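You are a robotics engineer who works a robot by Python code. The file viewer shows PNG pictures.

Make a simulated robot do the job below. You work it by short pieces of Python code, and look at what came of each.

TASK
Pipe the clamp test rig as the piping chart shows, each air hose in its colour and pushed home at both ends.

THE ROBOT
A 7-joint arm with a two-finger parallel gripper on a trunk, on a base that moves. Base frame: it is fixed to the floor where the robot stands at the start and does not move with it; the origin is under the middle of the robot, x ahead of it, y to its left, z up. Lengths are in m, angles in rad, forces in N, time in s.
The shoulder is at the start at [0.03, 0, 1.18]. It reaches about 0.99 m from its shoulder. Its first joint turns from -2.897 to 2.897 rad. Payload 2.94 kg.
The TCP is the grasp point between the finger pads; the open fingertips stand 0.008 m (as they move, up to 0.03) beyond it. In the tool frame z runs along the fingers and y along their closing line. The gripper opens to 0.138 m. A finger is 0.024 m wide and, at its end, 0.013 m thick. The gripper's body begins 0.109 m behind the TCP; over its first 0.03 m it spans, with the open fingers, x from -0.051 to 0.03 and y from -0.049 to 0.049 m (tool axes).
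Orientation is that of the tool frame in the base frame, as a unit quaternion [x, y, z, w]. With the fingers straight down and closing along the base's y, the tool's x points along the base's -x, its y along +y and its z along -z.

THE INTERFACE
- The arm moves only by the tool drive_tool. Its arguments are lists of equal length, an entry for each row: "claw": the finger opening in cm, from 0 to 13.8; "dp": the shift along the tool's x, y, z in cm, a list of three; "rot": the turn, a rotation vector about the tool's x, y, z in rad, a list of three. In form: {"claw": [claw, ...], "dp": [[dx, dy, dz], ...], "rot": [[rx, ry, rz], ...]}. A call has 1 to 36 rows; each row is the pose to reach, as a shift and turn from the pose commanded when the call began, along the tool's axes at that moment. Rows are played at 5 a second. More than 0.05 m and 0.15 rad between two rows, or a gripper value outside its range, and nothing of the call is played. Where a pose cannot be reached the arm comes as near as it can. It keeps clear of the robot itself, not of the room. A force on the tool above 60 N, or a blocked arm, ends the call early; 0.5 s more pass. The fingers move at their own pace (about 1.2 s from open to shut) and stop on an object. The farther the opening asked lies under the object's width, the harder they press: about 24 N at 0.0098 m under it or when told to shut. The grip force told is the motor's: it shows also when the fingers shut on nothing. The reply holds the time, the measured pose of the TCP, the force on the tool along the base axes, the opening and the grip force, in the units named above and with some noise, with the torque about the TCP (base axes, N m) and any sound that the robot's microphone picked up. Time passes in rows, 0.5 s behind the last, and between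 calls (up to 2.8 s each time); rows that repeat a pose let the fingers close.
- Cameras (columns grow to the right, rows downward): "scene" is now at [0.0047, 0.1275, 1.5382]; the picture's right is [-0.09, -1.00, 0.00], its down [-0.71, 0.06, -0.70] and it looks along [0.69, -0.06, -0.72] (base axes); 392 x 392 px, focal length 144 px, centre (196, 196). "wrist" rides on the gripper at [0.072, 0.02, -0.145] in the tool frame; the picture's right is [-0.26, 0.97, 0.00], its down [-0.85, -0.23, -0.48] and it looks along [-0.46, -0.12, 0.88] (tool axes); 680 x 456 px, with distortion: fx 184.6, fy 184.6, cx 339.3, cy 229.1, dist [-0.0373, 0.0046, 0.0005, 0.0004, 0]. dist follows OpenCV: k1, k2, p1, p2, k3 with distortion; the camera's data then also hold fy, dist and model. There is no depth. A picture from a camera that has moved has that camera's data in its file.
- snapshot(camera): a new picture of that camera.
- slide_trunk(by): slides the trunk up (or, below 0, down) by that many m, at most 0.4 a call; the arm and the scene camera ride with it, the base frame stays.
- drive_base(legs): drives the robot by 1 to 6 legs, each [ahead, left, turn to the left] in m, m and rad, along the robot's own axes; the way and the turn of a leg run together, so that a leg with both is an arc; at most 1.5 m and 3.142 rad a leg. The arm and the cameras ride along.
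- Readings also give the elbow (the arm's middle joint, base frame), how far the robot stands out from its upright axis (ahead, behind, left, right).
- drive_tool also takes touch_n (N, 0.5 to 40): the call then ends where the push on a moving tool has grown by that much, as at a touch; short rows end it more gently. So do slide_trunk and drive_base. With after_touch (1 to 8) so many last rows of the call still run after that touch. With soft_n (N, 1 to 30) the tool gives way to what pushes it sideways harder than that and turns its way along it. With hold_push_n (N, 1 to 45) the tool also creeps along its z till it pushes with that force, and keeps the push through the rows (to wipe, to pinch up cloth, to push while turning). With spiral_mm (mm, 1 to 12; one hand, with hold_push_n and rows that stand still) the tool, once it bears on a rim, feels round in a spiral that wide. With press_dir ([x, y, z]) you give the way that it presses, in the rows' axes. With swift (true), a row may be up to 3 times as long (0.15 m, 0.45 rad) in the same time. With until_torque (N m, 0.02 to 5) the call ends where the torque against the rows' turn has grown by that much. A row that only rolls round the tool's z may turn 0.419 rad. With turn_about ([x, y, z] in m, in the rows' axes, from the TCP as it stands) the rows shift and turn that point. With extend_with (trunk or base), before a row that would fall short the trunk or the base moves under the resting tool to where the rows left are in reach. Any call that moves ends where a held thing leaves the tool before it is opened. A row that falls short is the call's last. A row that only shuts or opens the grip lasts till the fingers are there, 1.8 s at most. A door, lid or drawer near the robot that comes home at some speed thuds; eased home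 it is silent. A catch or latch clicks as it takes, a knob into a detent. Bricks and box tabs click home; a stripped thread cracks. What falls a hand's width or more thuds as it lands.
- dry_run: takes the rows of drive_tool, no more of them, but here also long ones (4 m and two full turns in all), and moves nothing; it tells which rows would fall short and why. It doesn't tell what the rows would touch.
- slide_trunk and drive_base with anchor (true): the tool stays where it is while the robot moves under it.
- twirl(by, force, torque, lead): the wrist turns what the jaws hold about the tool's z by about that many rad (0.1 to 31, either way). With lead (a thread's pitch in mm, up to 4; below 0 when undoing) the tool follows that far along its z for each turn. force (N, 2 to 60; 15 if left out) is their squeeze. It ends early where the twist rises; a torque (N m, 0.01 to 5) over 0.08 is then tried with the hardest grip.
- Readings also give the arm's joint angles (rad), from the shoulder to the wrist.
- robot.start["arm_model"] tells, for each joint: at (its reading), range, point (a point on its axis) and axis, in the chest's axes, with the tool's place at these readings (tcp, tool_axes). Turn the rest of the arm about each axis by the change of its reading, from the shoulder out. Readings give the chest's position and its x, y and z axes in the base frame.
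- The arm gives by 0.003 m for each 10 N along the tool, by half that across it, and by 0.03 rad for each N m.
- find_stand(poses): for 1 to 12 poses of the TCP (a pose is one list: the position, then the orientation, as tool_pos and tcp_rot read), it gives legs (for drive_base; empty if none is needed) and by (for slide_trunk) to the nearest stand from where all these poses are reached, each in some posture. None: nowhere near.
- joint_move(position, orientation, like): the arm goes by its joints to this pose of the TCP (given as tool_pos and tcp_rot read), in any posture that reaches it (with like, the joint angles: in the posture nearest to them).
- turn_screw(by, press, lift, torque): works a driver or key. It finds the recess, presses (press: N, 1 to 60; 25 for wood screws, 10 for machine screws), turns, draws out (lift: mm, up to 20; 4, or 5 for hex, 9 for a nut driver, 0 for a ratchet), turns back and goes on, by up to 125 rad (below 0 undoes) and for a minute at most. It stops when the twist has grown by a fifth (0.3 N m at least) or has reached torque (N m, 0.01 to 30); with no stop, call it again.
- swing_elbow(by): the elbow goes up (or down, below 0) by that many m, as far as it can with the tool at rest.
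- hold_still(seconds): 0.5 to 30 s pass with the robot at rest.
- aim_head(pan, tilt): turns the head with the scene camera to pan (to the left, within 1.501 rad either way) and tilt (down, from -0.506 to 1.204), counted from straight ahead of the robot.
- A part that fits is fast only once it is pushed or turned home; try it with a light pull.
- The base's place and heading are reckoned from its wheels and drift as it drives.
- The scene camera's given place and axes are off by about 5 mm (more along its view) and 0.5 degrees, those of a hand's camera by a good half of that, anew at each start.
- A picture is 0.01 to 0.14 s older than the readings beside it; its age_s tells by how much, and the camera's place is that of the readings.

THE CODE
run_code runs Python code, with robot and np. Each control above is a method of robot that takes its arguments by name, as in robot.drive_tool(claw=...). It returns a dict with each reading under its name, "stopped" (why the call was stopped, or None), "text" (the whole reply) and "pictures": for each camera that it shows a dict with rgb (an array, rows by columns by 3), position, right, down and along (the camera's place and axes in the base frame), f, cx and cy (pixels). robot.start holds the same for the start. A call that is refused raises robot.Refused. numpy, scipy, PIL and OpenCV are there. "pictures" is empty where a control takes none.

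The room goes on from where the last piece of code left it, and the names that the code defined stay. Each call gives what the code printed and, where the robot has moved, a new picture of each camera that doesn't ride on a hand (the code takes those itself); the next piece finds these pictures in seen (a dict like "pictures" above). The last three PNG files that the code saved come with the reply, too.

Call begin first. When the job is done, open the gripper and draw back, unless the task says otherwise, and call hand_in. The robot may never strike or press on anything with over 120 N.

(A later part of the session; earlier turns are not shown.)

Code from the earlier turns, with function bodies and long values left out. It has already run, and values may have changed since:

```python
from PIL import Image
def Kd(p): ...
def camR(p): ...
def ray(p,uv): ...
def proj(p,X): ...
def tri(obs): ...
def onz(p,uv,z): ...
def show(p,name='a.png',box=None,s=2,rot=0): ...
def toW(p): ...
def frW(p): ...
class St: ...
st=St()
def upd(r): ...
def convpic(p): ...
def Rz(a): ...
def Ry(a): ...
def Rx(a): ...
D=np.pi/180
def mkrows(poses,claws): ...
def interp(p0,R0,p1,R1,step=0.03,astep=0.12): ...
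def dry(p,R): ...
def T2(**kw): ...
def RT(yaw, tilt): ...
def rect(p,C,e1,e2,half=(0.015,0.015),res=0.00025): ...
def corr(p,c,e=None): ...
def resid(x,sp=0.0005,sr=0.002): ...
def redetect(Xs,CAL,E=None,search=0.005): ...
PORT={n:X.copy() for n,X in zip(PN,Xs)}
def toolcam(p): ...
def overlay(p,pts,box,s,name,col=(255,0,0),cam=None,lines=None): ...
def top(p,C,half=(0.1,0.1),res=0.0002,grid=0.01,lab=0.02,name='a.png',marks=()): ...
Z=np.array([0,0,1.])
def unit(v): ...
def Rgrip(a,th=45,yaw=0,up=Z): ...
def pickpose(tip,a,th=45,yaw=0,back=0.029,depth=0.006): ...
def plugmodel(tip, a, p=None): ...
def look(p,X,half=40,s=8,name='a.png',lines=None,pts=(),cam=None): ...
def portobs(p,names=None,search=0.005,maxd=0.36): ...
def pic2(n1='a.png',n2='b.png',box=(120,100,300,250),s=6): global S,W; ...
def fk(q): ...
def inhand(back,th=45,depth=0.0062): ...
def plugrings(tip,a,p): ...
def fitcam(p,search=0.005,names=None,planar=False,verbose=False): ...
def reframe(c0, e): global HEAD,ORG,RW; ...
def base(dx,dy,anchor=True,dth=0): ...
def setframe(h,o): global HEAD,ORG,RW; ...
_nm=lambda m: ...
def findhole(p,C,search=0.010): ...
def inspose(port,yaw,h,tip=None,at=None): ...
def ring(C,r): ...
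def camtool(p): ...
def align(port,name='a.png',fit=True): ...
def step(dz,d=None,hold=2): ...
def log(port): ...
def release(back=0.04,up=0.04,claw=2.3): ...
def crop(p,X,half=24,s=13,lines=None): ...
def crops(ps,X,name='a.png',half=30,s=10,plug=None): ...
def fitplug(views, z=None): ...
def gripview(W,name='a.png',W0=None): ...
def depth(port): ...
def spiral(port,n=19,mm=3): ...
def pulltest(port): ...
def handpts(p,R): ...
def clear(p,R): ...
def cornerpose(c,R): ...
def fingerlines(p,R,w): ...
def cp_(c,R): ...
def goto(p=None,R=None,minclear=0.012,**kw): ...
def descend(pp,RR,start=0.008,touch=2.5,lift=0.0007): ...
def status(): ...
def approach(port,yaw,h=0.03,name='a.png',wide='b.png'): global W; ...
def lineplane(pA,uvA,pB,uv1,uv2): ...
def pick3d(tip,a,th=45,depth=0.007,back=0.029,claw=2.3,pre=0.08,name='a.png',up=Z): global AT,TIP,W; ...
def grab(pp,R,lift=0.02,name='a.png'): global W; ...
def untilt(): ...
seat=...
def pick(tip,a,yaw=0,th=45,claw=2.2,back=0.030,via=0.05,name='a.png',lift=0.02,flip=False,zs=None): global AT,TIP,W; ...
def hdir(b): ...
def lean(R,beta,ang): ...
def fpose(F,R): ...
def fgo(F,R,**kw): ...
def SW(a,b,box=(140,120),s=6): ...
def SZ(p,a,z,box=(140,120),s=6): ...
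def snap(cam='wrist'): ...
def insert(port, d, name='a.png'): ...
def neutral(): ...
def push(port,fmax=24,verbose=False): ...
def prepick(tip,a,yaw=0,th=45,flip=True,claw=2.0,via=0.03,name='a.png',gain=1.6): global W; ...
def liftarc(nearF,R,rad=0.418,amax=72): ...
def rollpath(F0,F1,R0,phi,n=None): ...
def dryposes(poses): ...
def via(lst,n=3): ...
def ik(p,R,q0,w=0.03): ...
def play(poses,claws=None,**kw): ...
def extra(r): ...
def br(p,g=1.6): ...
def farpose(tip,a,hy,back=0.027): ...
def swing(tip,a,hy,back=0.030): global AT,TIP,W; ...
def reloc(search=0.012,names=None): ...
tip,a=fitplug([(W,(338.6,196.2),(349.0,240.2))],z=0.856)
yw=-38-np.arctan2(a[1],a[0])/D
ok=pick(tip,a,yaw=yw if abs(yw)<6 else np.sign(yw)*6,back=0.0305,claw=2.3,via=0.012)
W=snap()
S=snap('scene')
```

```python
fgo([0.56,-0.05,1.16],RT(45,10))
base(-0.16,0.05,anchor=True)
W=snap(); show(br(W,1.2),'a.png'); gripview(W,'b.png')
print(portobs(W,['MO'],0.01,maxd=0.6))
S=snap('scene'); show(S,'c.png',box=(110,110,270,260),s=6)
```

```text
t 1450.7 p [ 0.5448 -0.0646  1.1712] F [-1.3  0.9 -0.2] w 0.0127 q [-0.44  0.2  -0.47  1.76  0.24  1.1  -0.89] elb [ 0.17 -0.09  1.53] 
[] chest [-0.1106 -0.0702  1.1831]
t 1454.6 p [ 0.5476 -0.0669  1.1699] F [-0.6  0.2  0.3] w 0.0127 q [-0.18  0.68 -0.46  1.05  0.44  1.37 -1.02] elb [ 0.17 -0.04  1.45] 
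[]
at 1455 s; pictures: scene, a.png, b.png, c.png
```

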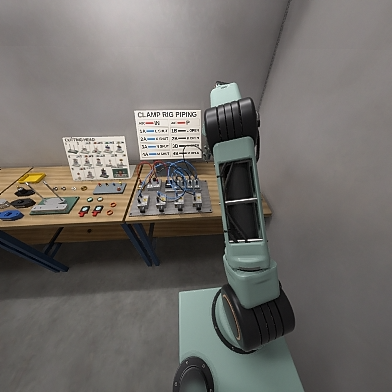

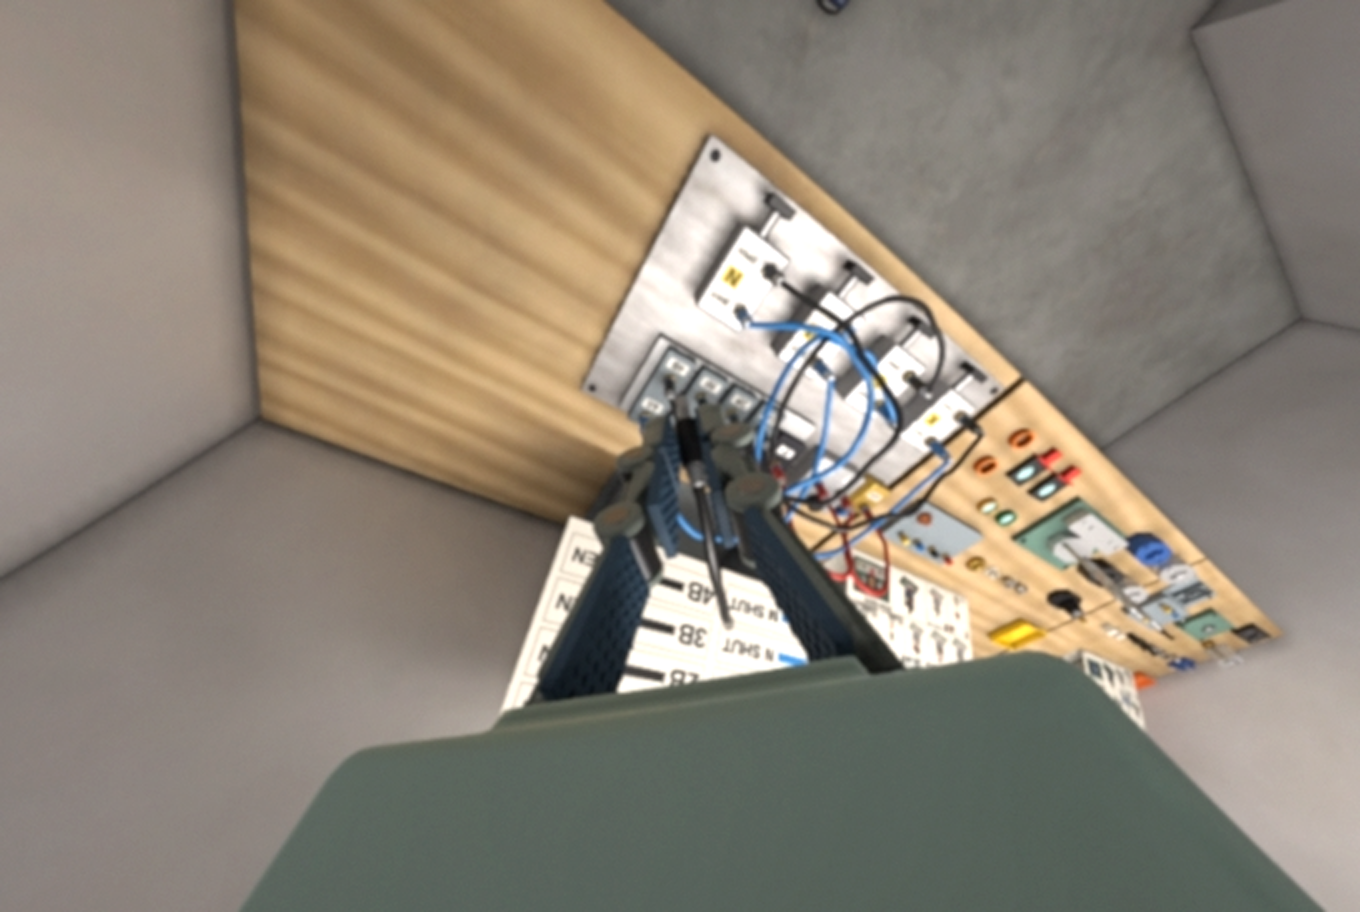

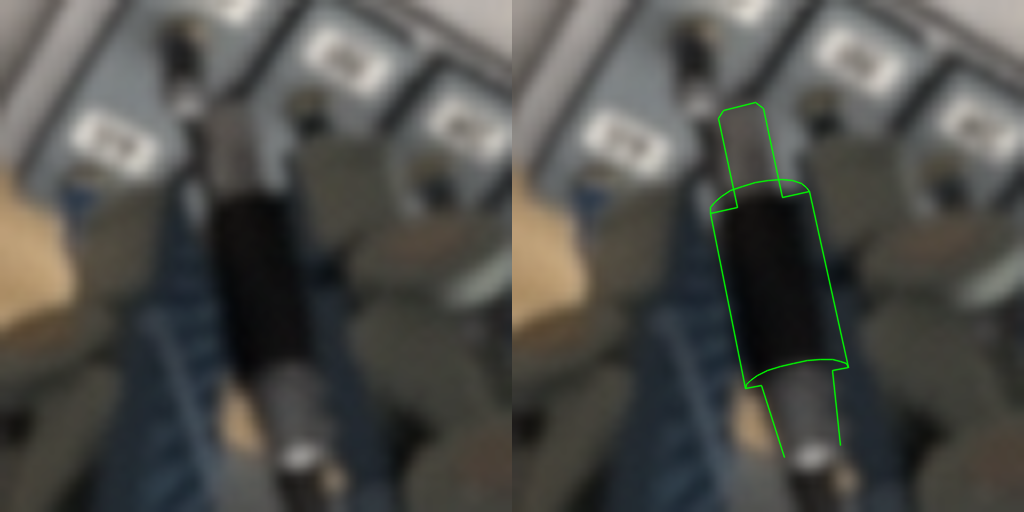

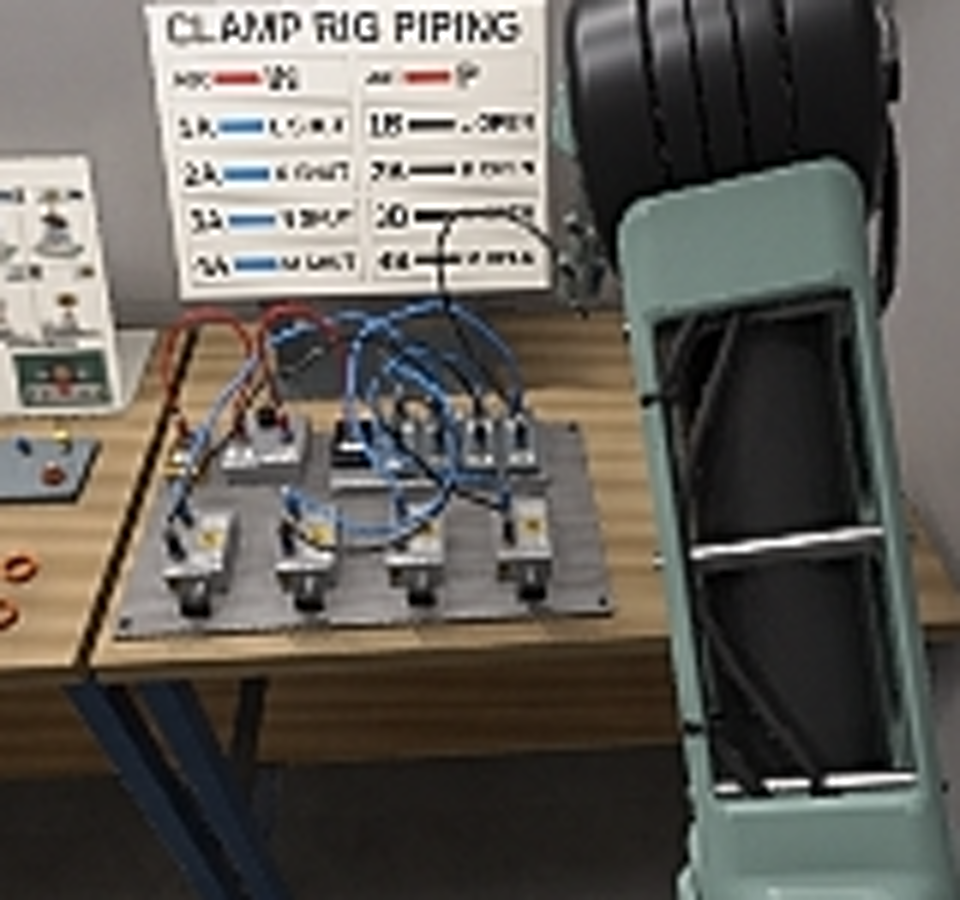

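```python
W1=W
fgo([0.50,0.03,1.13],RT(20,32))
W2=snap()
fgo([0.475,0.10,1.08],RT(8,45))
W=snap(); show(br(W,1.2),'a.png')
ims=[look(w,PORT['MO']+Z*0.01,half=50,s=6,name=None,lines=[ring(PORT['MO'],0.007)]) for w in (W1,W2,W)]
Image.fromarray(np.hstack(ims)).save('b.png')
print(portobs(W,['MO'],0.01,maxd=0.6),portobs(W2,['MO'],0.01,maxd=0.6))
```

```text
t 1456.3 p [0.4781 0.0218 1.131 ] F [ 0.3 -0.1 -0.6] w 0.0127 q [-0.5   0.25 -0.47  1.92  0.54  0.51 -0.68] elb [ 0.03 -0.02  1.52] 
t 1457.8 p [0.451  0.096  1.0751] F [-0.4 -1.2  0.1] w 0.0127 q [-0.77  0.28 -0.44  2.21  0.69 -0.11 -0.45] elb [0.02 0.01 1.52] 
[] [('MO', array([380.2483, 112.4174]), array([0.0007, 0.0003, 0.    ]))]
at 1458 s; pictures: scene, a.png, b.png
```

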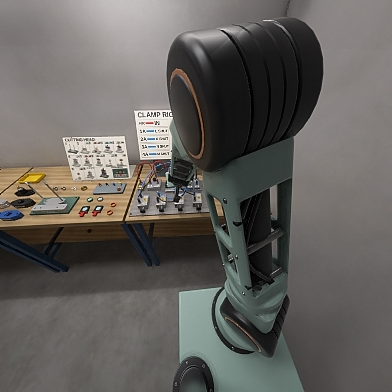

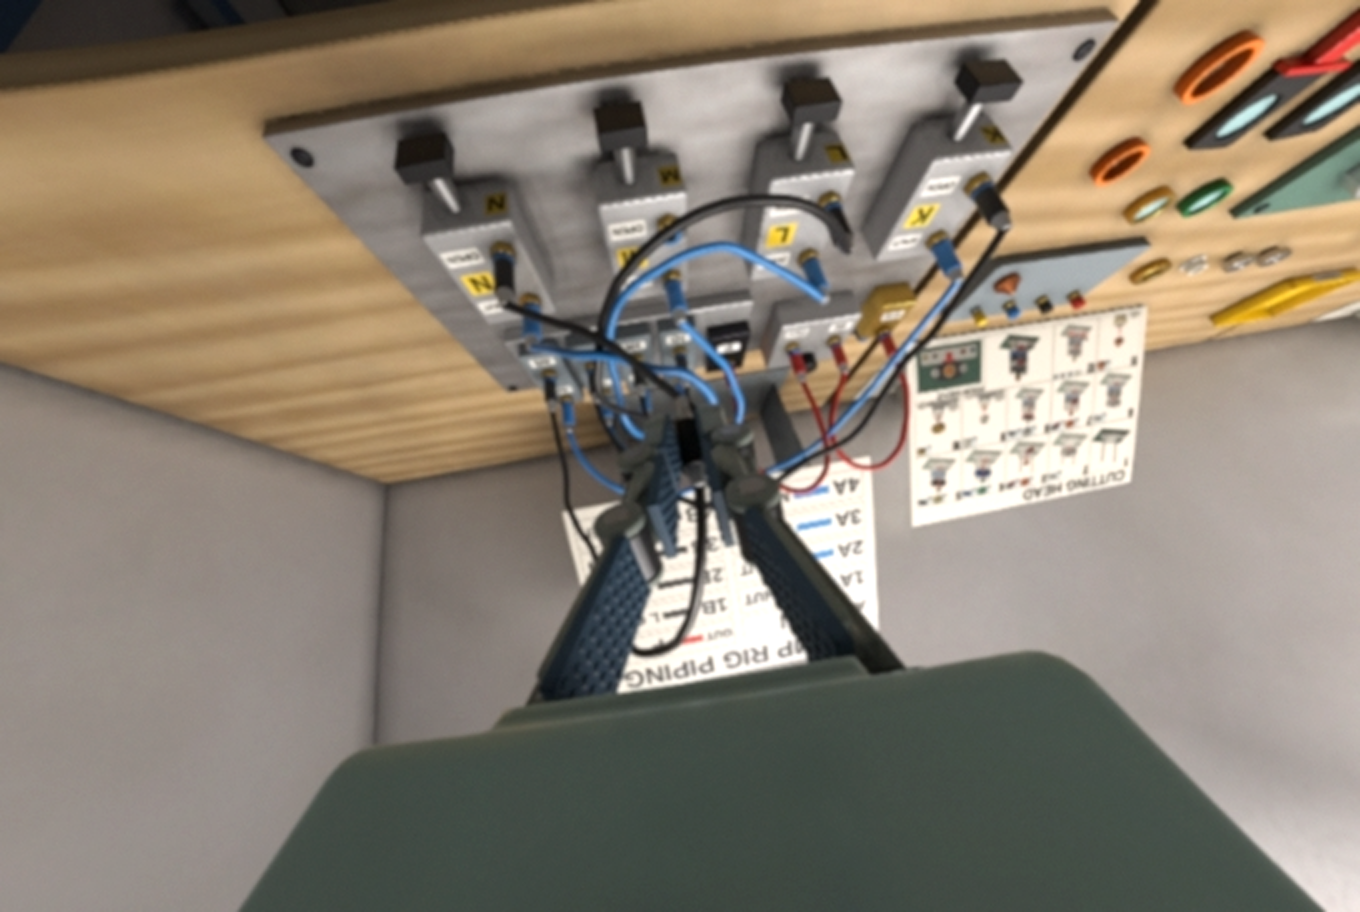

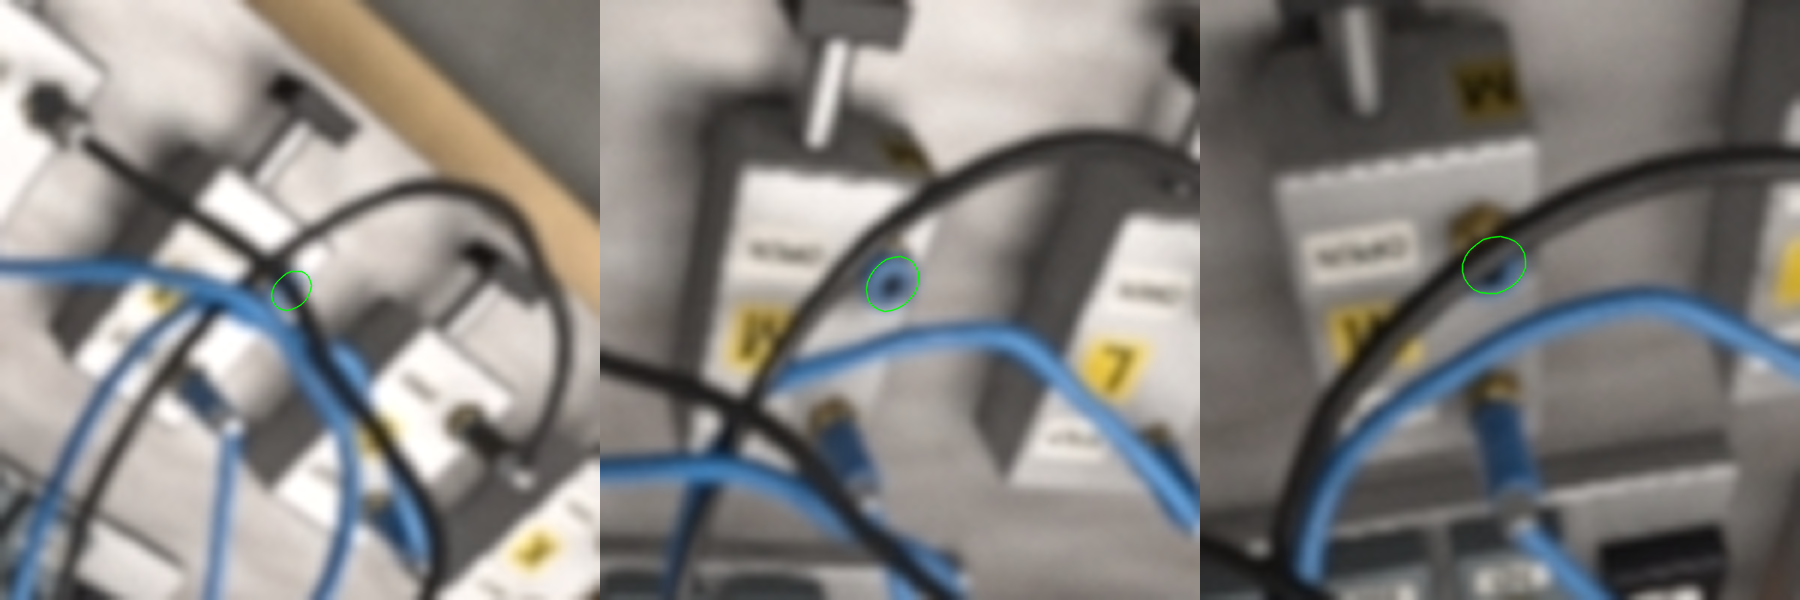

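```python
def orig(w):
    uv=np.round(proj(w,PORT['MO']+Z*0.01)[0]).astype(int); return np.array([np.clip(uv[0]-50,0,580),np.clip(uv[1]-50,0,356)])
def cv(w,pts): return orig(w)+np.array(pts,float)/6-0.5
def dens(c,n=20): return np.vstack([np.linspace(c[i],c[i+1],n,endpoint=False) for i in range(len(c)-1)])
def tricurve(wa,ca,wb,cb):
    cb=dens(cb)
    for u in ca:
        best=None
        for v in cb:
            X,e=tri([(wa,u),(wb,v)])
            if 0.86<X[2]<1.12 and (best is None or e.max()<best[1]): best=(X,e.max())
        if best: print(((best[0]-PORT['MO'])*1000).round(0),round(best[1]*1000,1))
k1=cv(W1,[(530,465),(560,390),(563,330),(540,250),(500,205),(440,186),(380,198),(320,232),(265,275),(200,340),(130,430),(85,510),(65,590)])
k2=cv(W2,[(600,175),(560,148),(490,134),(420,145),(340,183),(270,235),(210,310),(160,385),(125,450),(90,530),(70,590)])
k3=cv(W,[(600,157),(520,157),(430,175),(330,220),(240,275),(170,345),(115,420),(85,510),(80,570)])
print('black1 2-3'); tricurve(W2,k2,W,k3)
print('black1 1-3'); tricurve(W,k3,W1,k1)
b2=cv(W2,[(600,520),(530,440),(460,375),(410,337),(330,338),(240,360),(170,385),(110,470),(75,560)])
b3=cv(W,[(600,365),(520,325),(450,302),(370,315),(270,360),(180,420),(125,490),(108,570)])
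print('blue1'); tricurve(W2,b2,W,b3)
m2=cv(W2,[(0,362),(80,385),(150,410),(220,460),(280,530),(345,590)]); m3=np.array([(255,152),(275,158),(300,168),(320,183),(342,198)],float)
print('black3'); tricurve(W2,m2,W,m3)
```

```text
black1 2-3
[-47.  45.  41.] 0.0
[-53.  31.  46.] 0.1
[-56.   9.  54.] 0.0
[-79. -42. 127.] 0.0
[-48. -23.  62.] 0.0
[-43. -39.  75.] 0.0
[-26. -45.  69.] 0.0
[ -9. -52.  67.] 0.0
[ 11. -56.  60.] 1.1
[ 44. -58.  38.] 5.5
[ 71. -60.  22.] 10.4
black1 1-3
[-46.  48.  41.] 0.1
[-51.  33.  44.] 0.2
[-52.  17.  47.] 0.2
[-52.   0.  51.] 0.1
[  1. -12.  -1.] 0.0
[-20. -29.  37.] 0.0
[-35. -40.  67.] 0.3
[-39. -46.  87.] 0.0
[ -3. -54.  70.] 0.0
blue1
[14. 68. 50.] 18.8
[22. 69. 25.] 4.2
[14. 50. 15.] 0.2
[ 6. 32. 12.] 0.0
[ 8. 10. 11.] 0.1
[ 12. -15.  16.] 0.1
[  1. -44.  50.] 0.1
[ 30. -52.  40.] 0.0
[ 69. -55.  19.] 4.7
black3
[ -1. -84.  48.] 0.1
[ -4. -68.  61.] 0.3
[ -6. -55.  72.] 0.2
[ -4. -42.  87.] 0.2
[  5. -28.  98.] 0.0
[ 11. -14. 110.] 0.3
at 1458 s; pictures: none, as the robot has not moved
```

```python
def tgo(d,yaw,**kw):
    p_,R_=inspose(PORT['MO']+np.array(d)/1000,yaw,0); kw.setdefault('step',0.015); r=goto(p_,R_,**kw); status(); return r
tgo([-42,0,118],8); tgo([-34,0,66],8); tgo([-12,0,40],8)
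tgo([-3,0,24],8,hold=2)
W=snap(); show(br(W,1.2),'b.png'); print(portobs(W,['MO'],0.006))
q,d=align('MO',fit=False)
```

```text
t 1459.7 p [0.4153 0.1111 1.0748] F [-0.1 -0.3  1.3] w 0.0127 q [-0.99  0.24 -0.58  2.29  0.83 -0.15 -0.52] elb [-0.01  0.02  1.52] 
t 1460.9 p [0.4252 0.1119 1.0222] F [-0.8  0.4 -0.4] w 0.0127 q [-0.67  0.36 -0.25  2.3   0.52 -0.3  -0.22] elb [0.05 0.02 1.51] 
t 1461.8 p [0.4475 0.1129 0.996 ] F [-0.7  0.4  0. ] w 0.0127 q [-0.6   0.47 -0.19  2.24  0.45 -0.35 -0.15] elb [0.08 0.03 1.49] 
t 1462.7 p [0.4556 0.1115 0.9827] F [-0.1 -0.2  0.4] w 0.0127 q [-0.55  0.52 -0.15  2.21  0.4  -0.37 -0.12] elb [0.1  0.04 1.48] 
[('MO', array([334.5408, 179.8764]), array([-0.0005, -0.0008,  0.    ]))]
tip-port: cam [-4.   0.7 24.7]  read [-2.6 -0.6 26.2]  cmd [-2.8 -0.3 25. ] axis [ 0.0038  0.0021 -1.    ]
at 1463 s; pictures: scene, b.png, a.png
```

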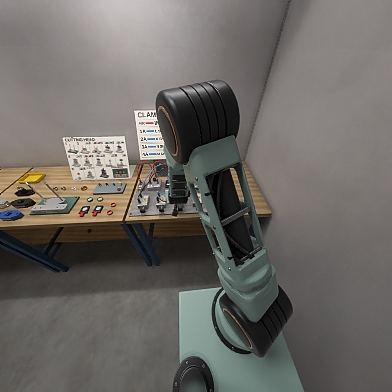

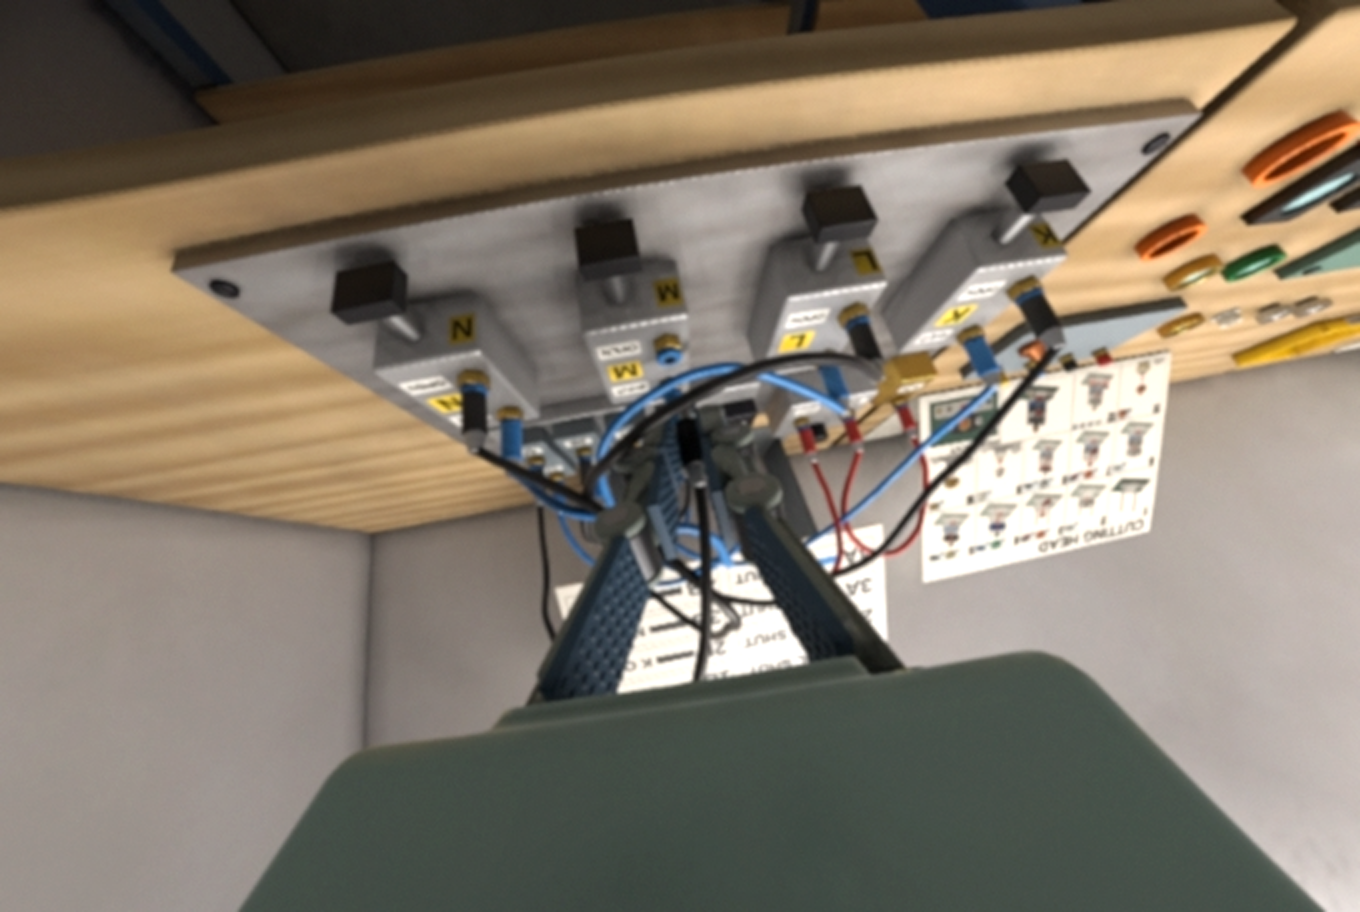

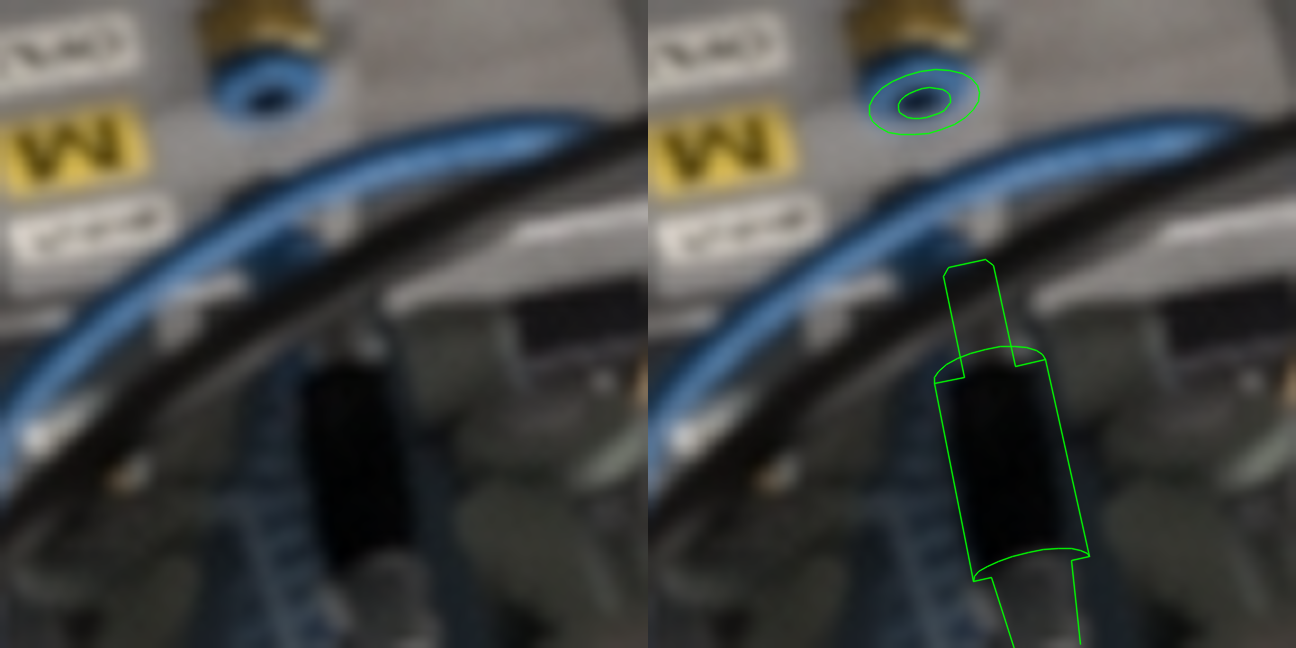

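```python
MO0=PORT['MO'].copy()
PORT['MO']=MO0+np.array([-0.0003,-0.0007,0])
tgo([-2,0,10],8,step=0.006)
tgo([0,0,5],8,step=0.006,hold=3)
W=snap(); print(portobs(W,['MO'],0.004)); show(br(W,1.2),'b.png')
q,d=align('MO',fit=False)
```

```text
t 1463.6 p [0.4553 0.1133 0.9675] F [0.6 0.6 0. ] w 0.0127 q [-0.53  0.56 -0.13  2.21  0.38 -0.41 -0.1 ] elb [0.11 0.04 1.47] 
t 1464.5 p [0.4589 0.1126 0.9611] F [0.5 0.6 0.8] w 0.0127 q [-0.52  0.57 -0.13  2.2   0.37 -0.42 -0.09] elb [0.12 0.04 1.47] 
[]
tip-port: cam [0.6 0.9 4.4]  read [1.  1.2 4.6]  cmd [0.4 0.5 4.8] axis [ 0.0038  0.0013 -1.    ]
at 1465 s; pictures: scene, b.png, a.png
```

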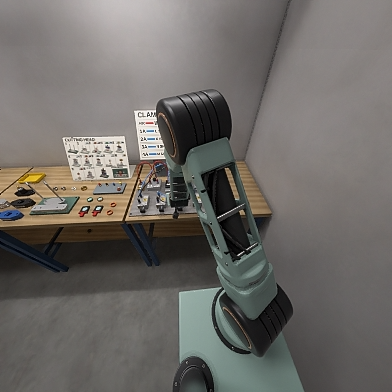

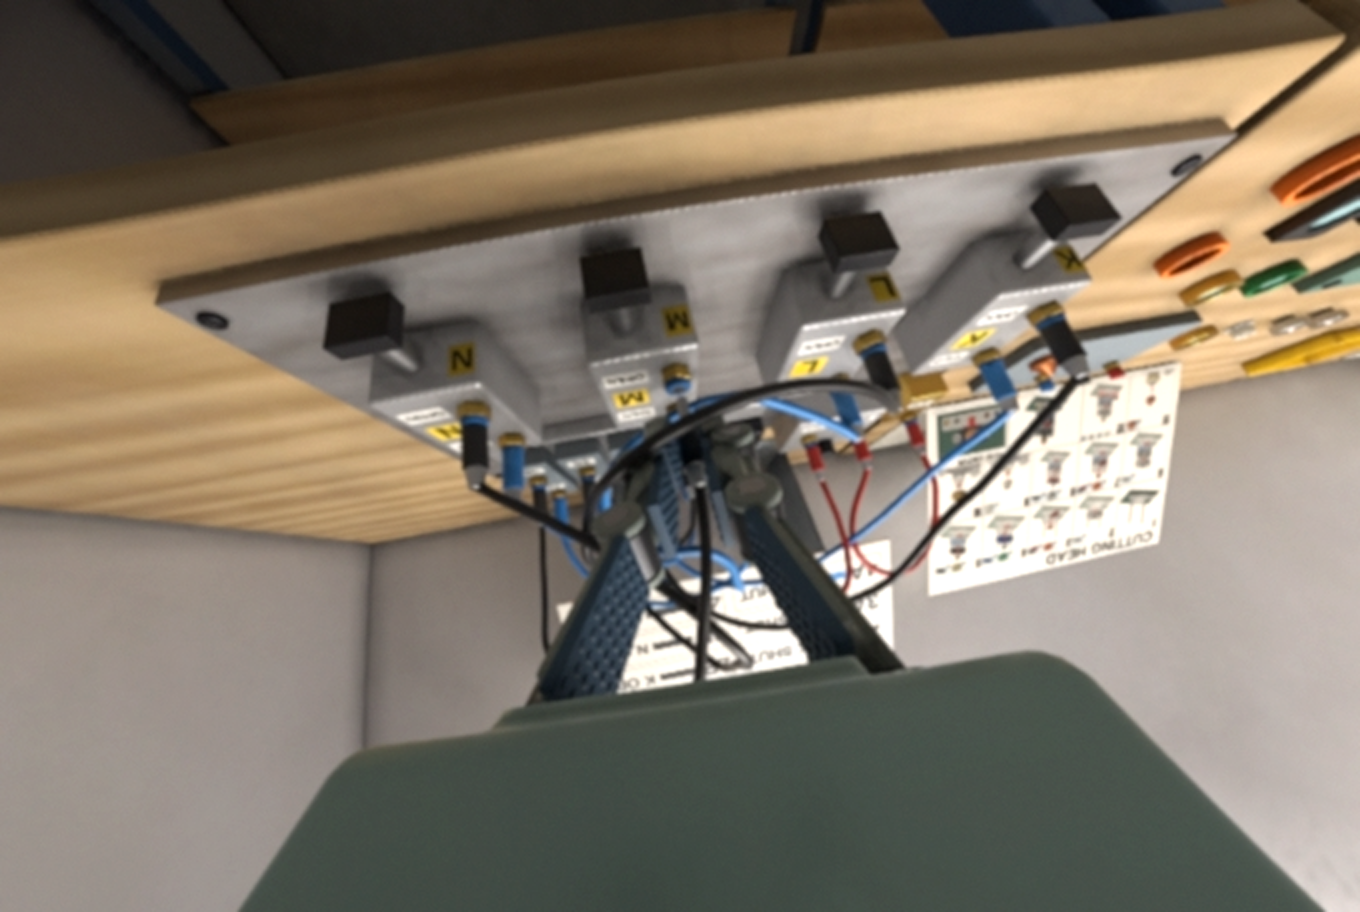

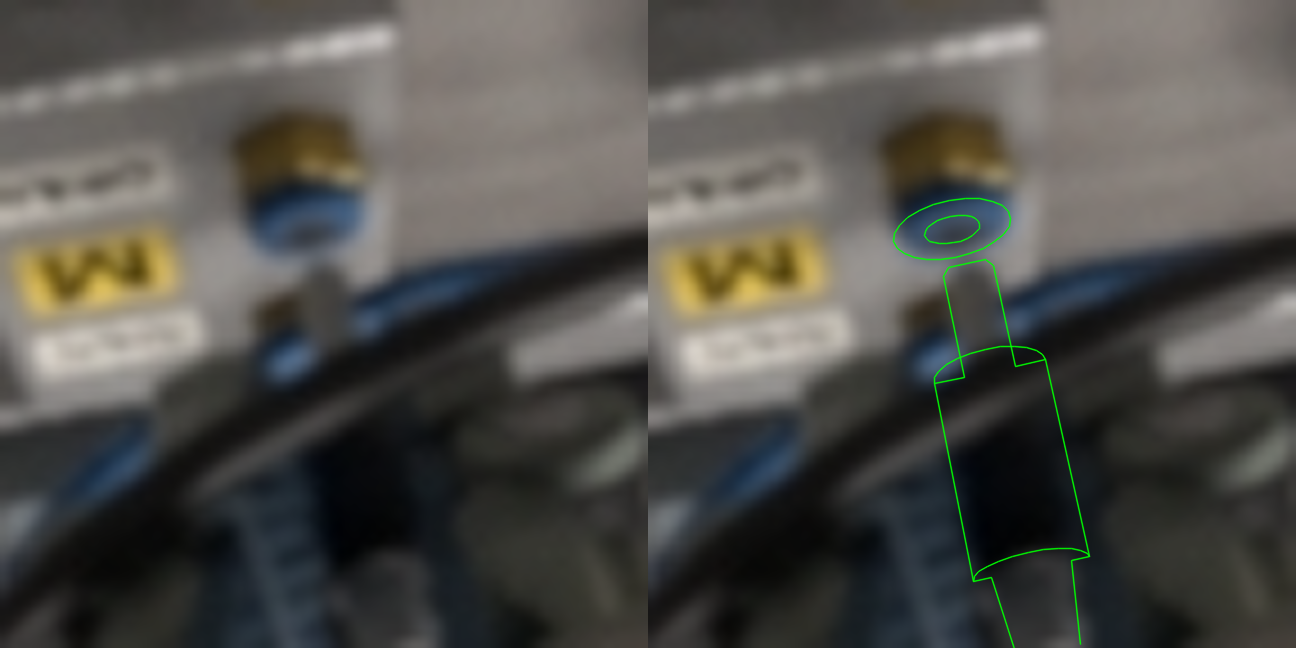

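```python
ok=insert('MO',d); print(ok); status()
```

```text
try 0 0
1:-0 -1:0 -2:1 -4:4 -5:6 -7:10
 cmd [ 0.  0. -7.] read [-0.5 -0.8 -3.1] F [-1.8 -0.8 10. ] T [ 0.02 -0.15  0.  ] w 0.0127 []
RIM?
try 1.3 0
1:-0 -1:-0 -2:1 -4:4 -5:6 -7:10
 cmd [ 1.3  0.2 -7. ] read [ 1.1  0.4 -2.2] F [-1.6 -0.3  9.9] T [ 0.04 -0.12 -0.01] w 0.0127 []
RIM?
try -1.3 0
1:0 -1:0 -2:1 -4:4 -5:9
 cmd [-1.3 -0.2 -5.5] read [-3.  -1.3 -2.2] F [-1.1 -0.2  8.6] T [-0.   -0.14 -0.03] w 0.0127 []
RIM?
try 0.6 1.2
1:-1 -1:0 -2:2 -4:4 -5:8
 cmd [ 0.4  1.3 -5.5] read [ 0.8  0.5 -2.2] F [-1.3 -0.5  8.5] T [ 0.04 -0.11  0.02] w 0.0127 []
RIM?
try 0.6 -1.2
1:-0 -1:-0 -2:3 -4:6 -5:8
 cmd [ 0.8 -1.1 -5.5] read [-0.4 -2.1 -2.5] F [-1.1 -0.3  7.9] T [ 0.02 -0.16 -0.02] w 0.0127 []
RIM?
try 2.5 0
1:-0 -1:-0 -2:2 -4:6 -5:6 -7:3 -8:4 -10:4 -11:5 -13:7 -14:9 -16:11 -17:13 -19:15 -20:12['heard: snap']
 cmd [  2.5   0.4 -20.5] read [  2.9  -0.9 -15.9] F [ 1.2  0.7 12.3] T [ 0.04 -0.27  0.03] w 0.0127 ['heard: snap']
 cmd [  2.5   0.4 -10.6] read [  2.5  -1.  -16.3] F [ 4.3  2.1 -4.9] T [0.04 0.01 0.03] w 0.0127 []
HELD
tip-port: cam [  2.8   0.6 -16. ]  read [  2.5  -1.1 -16.4]  cmd [  2.5   0.4 -13.3] axis [ 0.003   0.0004 -1.    ]
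RESULT MO ok
True
t 1506.8 p [0.4604 0.1105 0.9401] F [3.4 2.2 0. ] w 0.0127 q [-0.51  0.63 -0.11  2.19  0.36 -0.46 -0.07] elb [0.13 0.04 1.45]
at 1507 s; pictures: scene, a.png
```

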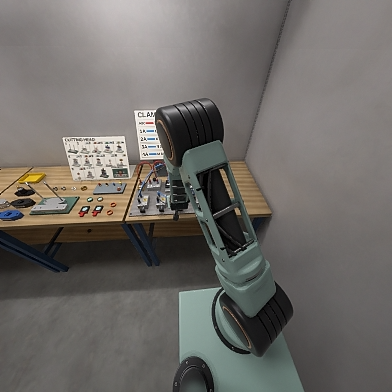

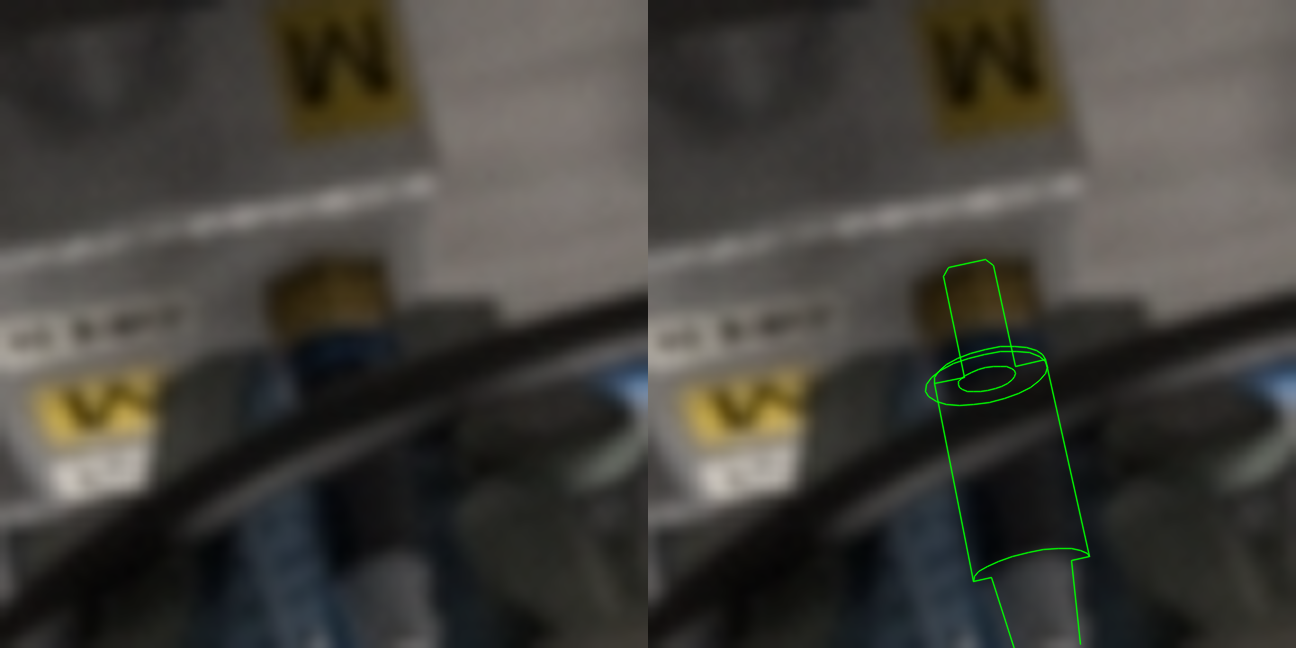

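```python
goto(claw=2.3,hold=2)
h=unit(np.array([st.cR[0,2],st.cR[1,2],0]))
goto(st.cp-h*0.025+Z*0.02,step=0.008); status()
goto(st.cp-h*0.025+Z*0.03,step=0.01); status()
goto(st.cp-h*0.02+Z*0.02,step=0.01,hold=2); status()
PORT['MO']=MO0.copy()
W=snap(); show(br(W,1.25),'b.png')
seat(br(W,1.4),['NO','MO','LO','KO'],'a.png'); seat(br(W,1.4),['NS','MS','LS','KS'],'c.png')
```

```text
t 1509.3 p [0.4363 0.1091 0.9616] F [ 1.3  2.4 -0.8] w 0.0227 q [-0.54  0.55 -0.12  2.27  0.39 -0.46 -0.09] elb [0.11 0.04 1.47] 
  off by 0.0089 0.018 None
t 1510.6 p [0.4166 0.11   0.9888] F [12.6 11.2 -1. ] w 0.0235 q [-0.61  0.44 -0.16  2.34  0.47 -0.44 -0.14] elb [0.07 0.03 1.49] 
t 1511.6 p [0.4009 0.1076 1.0092] F [21.5 10.7 -8.2] w 0.0222 q [-0.64  0.35 -0.18  2.4   0.49 -0.42 -0.17] elb [0.05 0.02 1.51]
at 1512 s; pictures: scene, b.png, a.png, c.png
```

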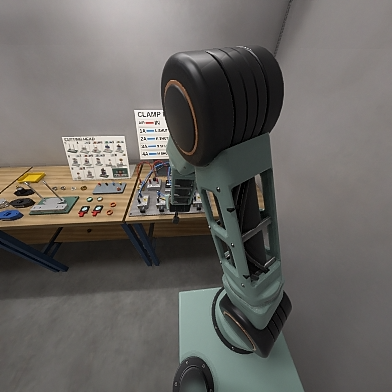

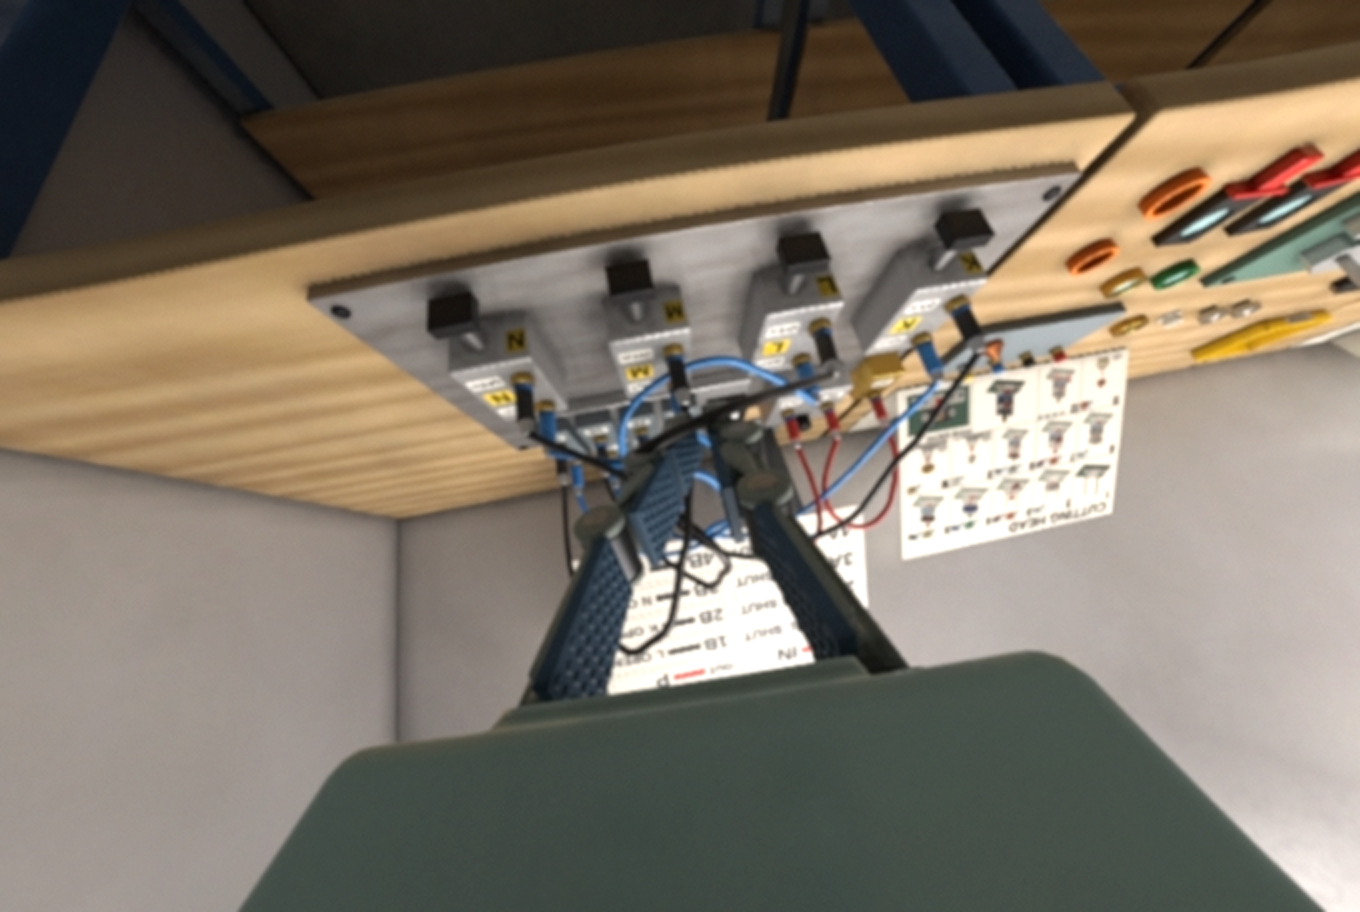

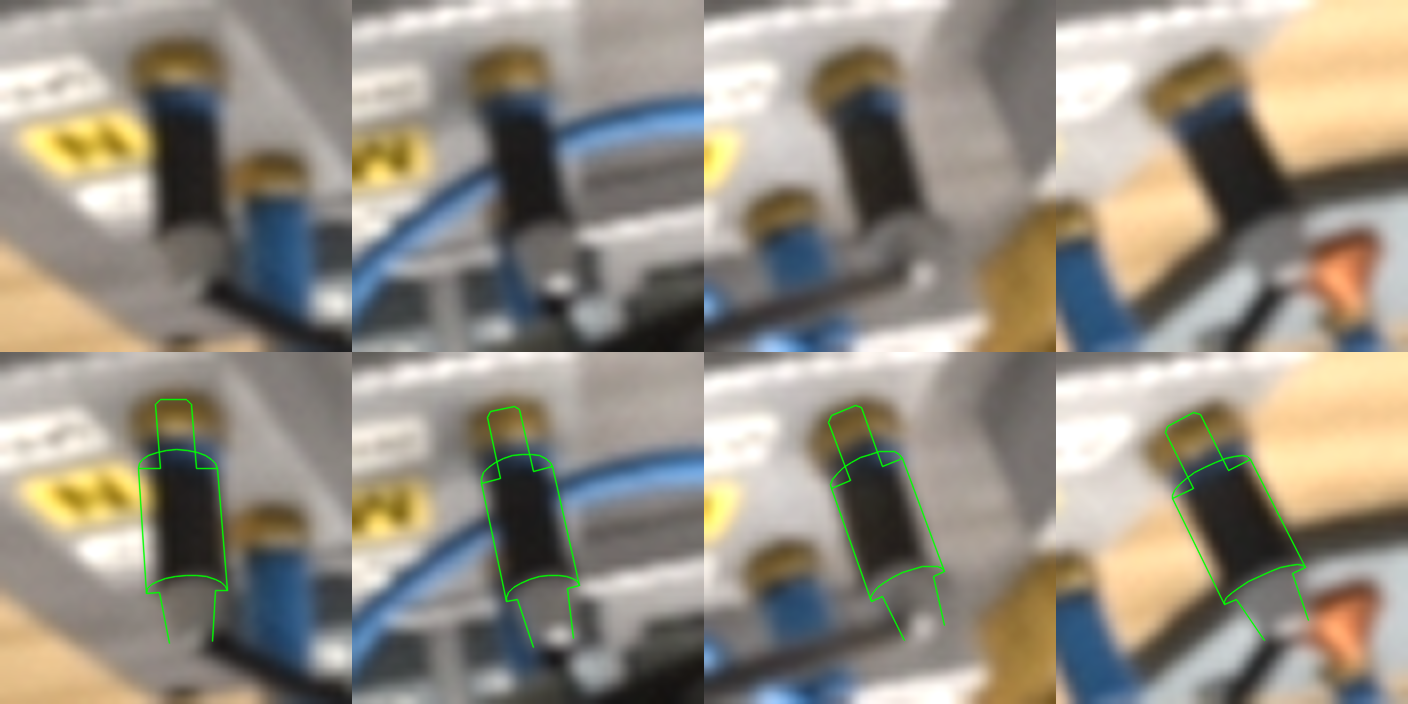

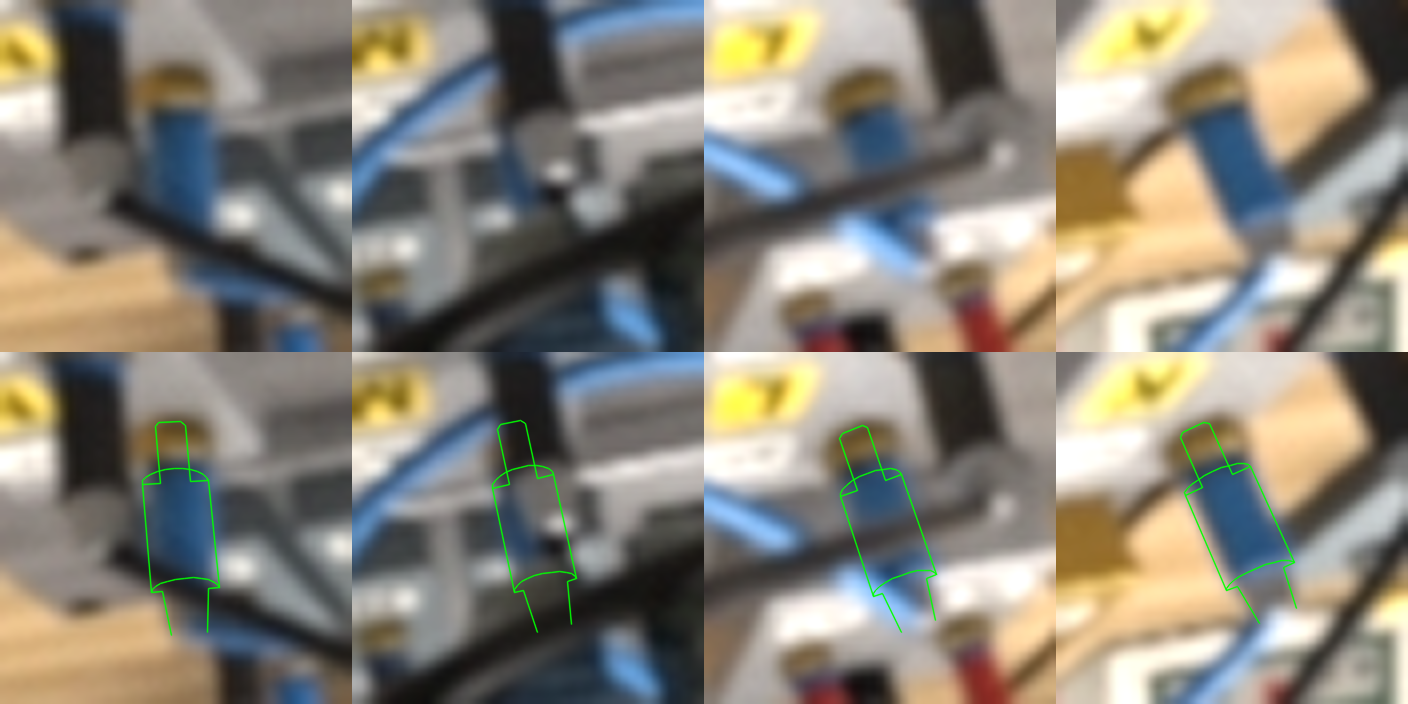

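```python
Wa=W; show(br(Wa,1.7),'a.png',box=(270,160,430,320),s=6)
goto(st.cp+h*0.02-Z*0.02,step=0.008); status()
goto(st.cp+h*0.018-Z*0.02,step=0.008,hold=2); status()
W=snap(); show(br(W,1.7),'b.png',box=(270,160,430,320),s=6)
S=snap('scene'); show(S,'c.png',box=(140,150,220,230),s=10)
```

```text
off by 0.0068 0.016 None
t 1512.8 p [0.4124 0.105  0.991 ] F [ 3.1  3.1 -0.7] w 0.023 q [-0.59  0.43 -0.16  2.35  0.44 -0.42 -0.14] elb [0.07 0.02 1.5 ] 
t 1514.0 p [0.4285 0.1073 0.9697] F [ 0.2  0.5 -0.7] w 0.023 q [-0.55  0.51 -0.13  2.3   0.4  -0.44 -0.1 ] elb [0.09 0.03 1.48]
at 1514 s; pictures: scene, a.png, b.png, c.png
```

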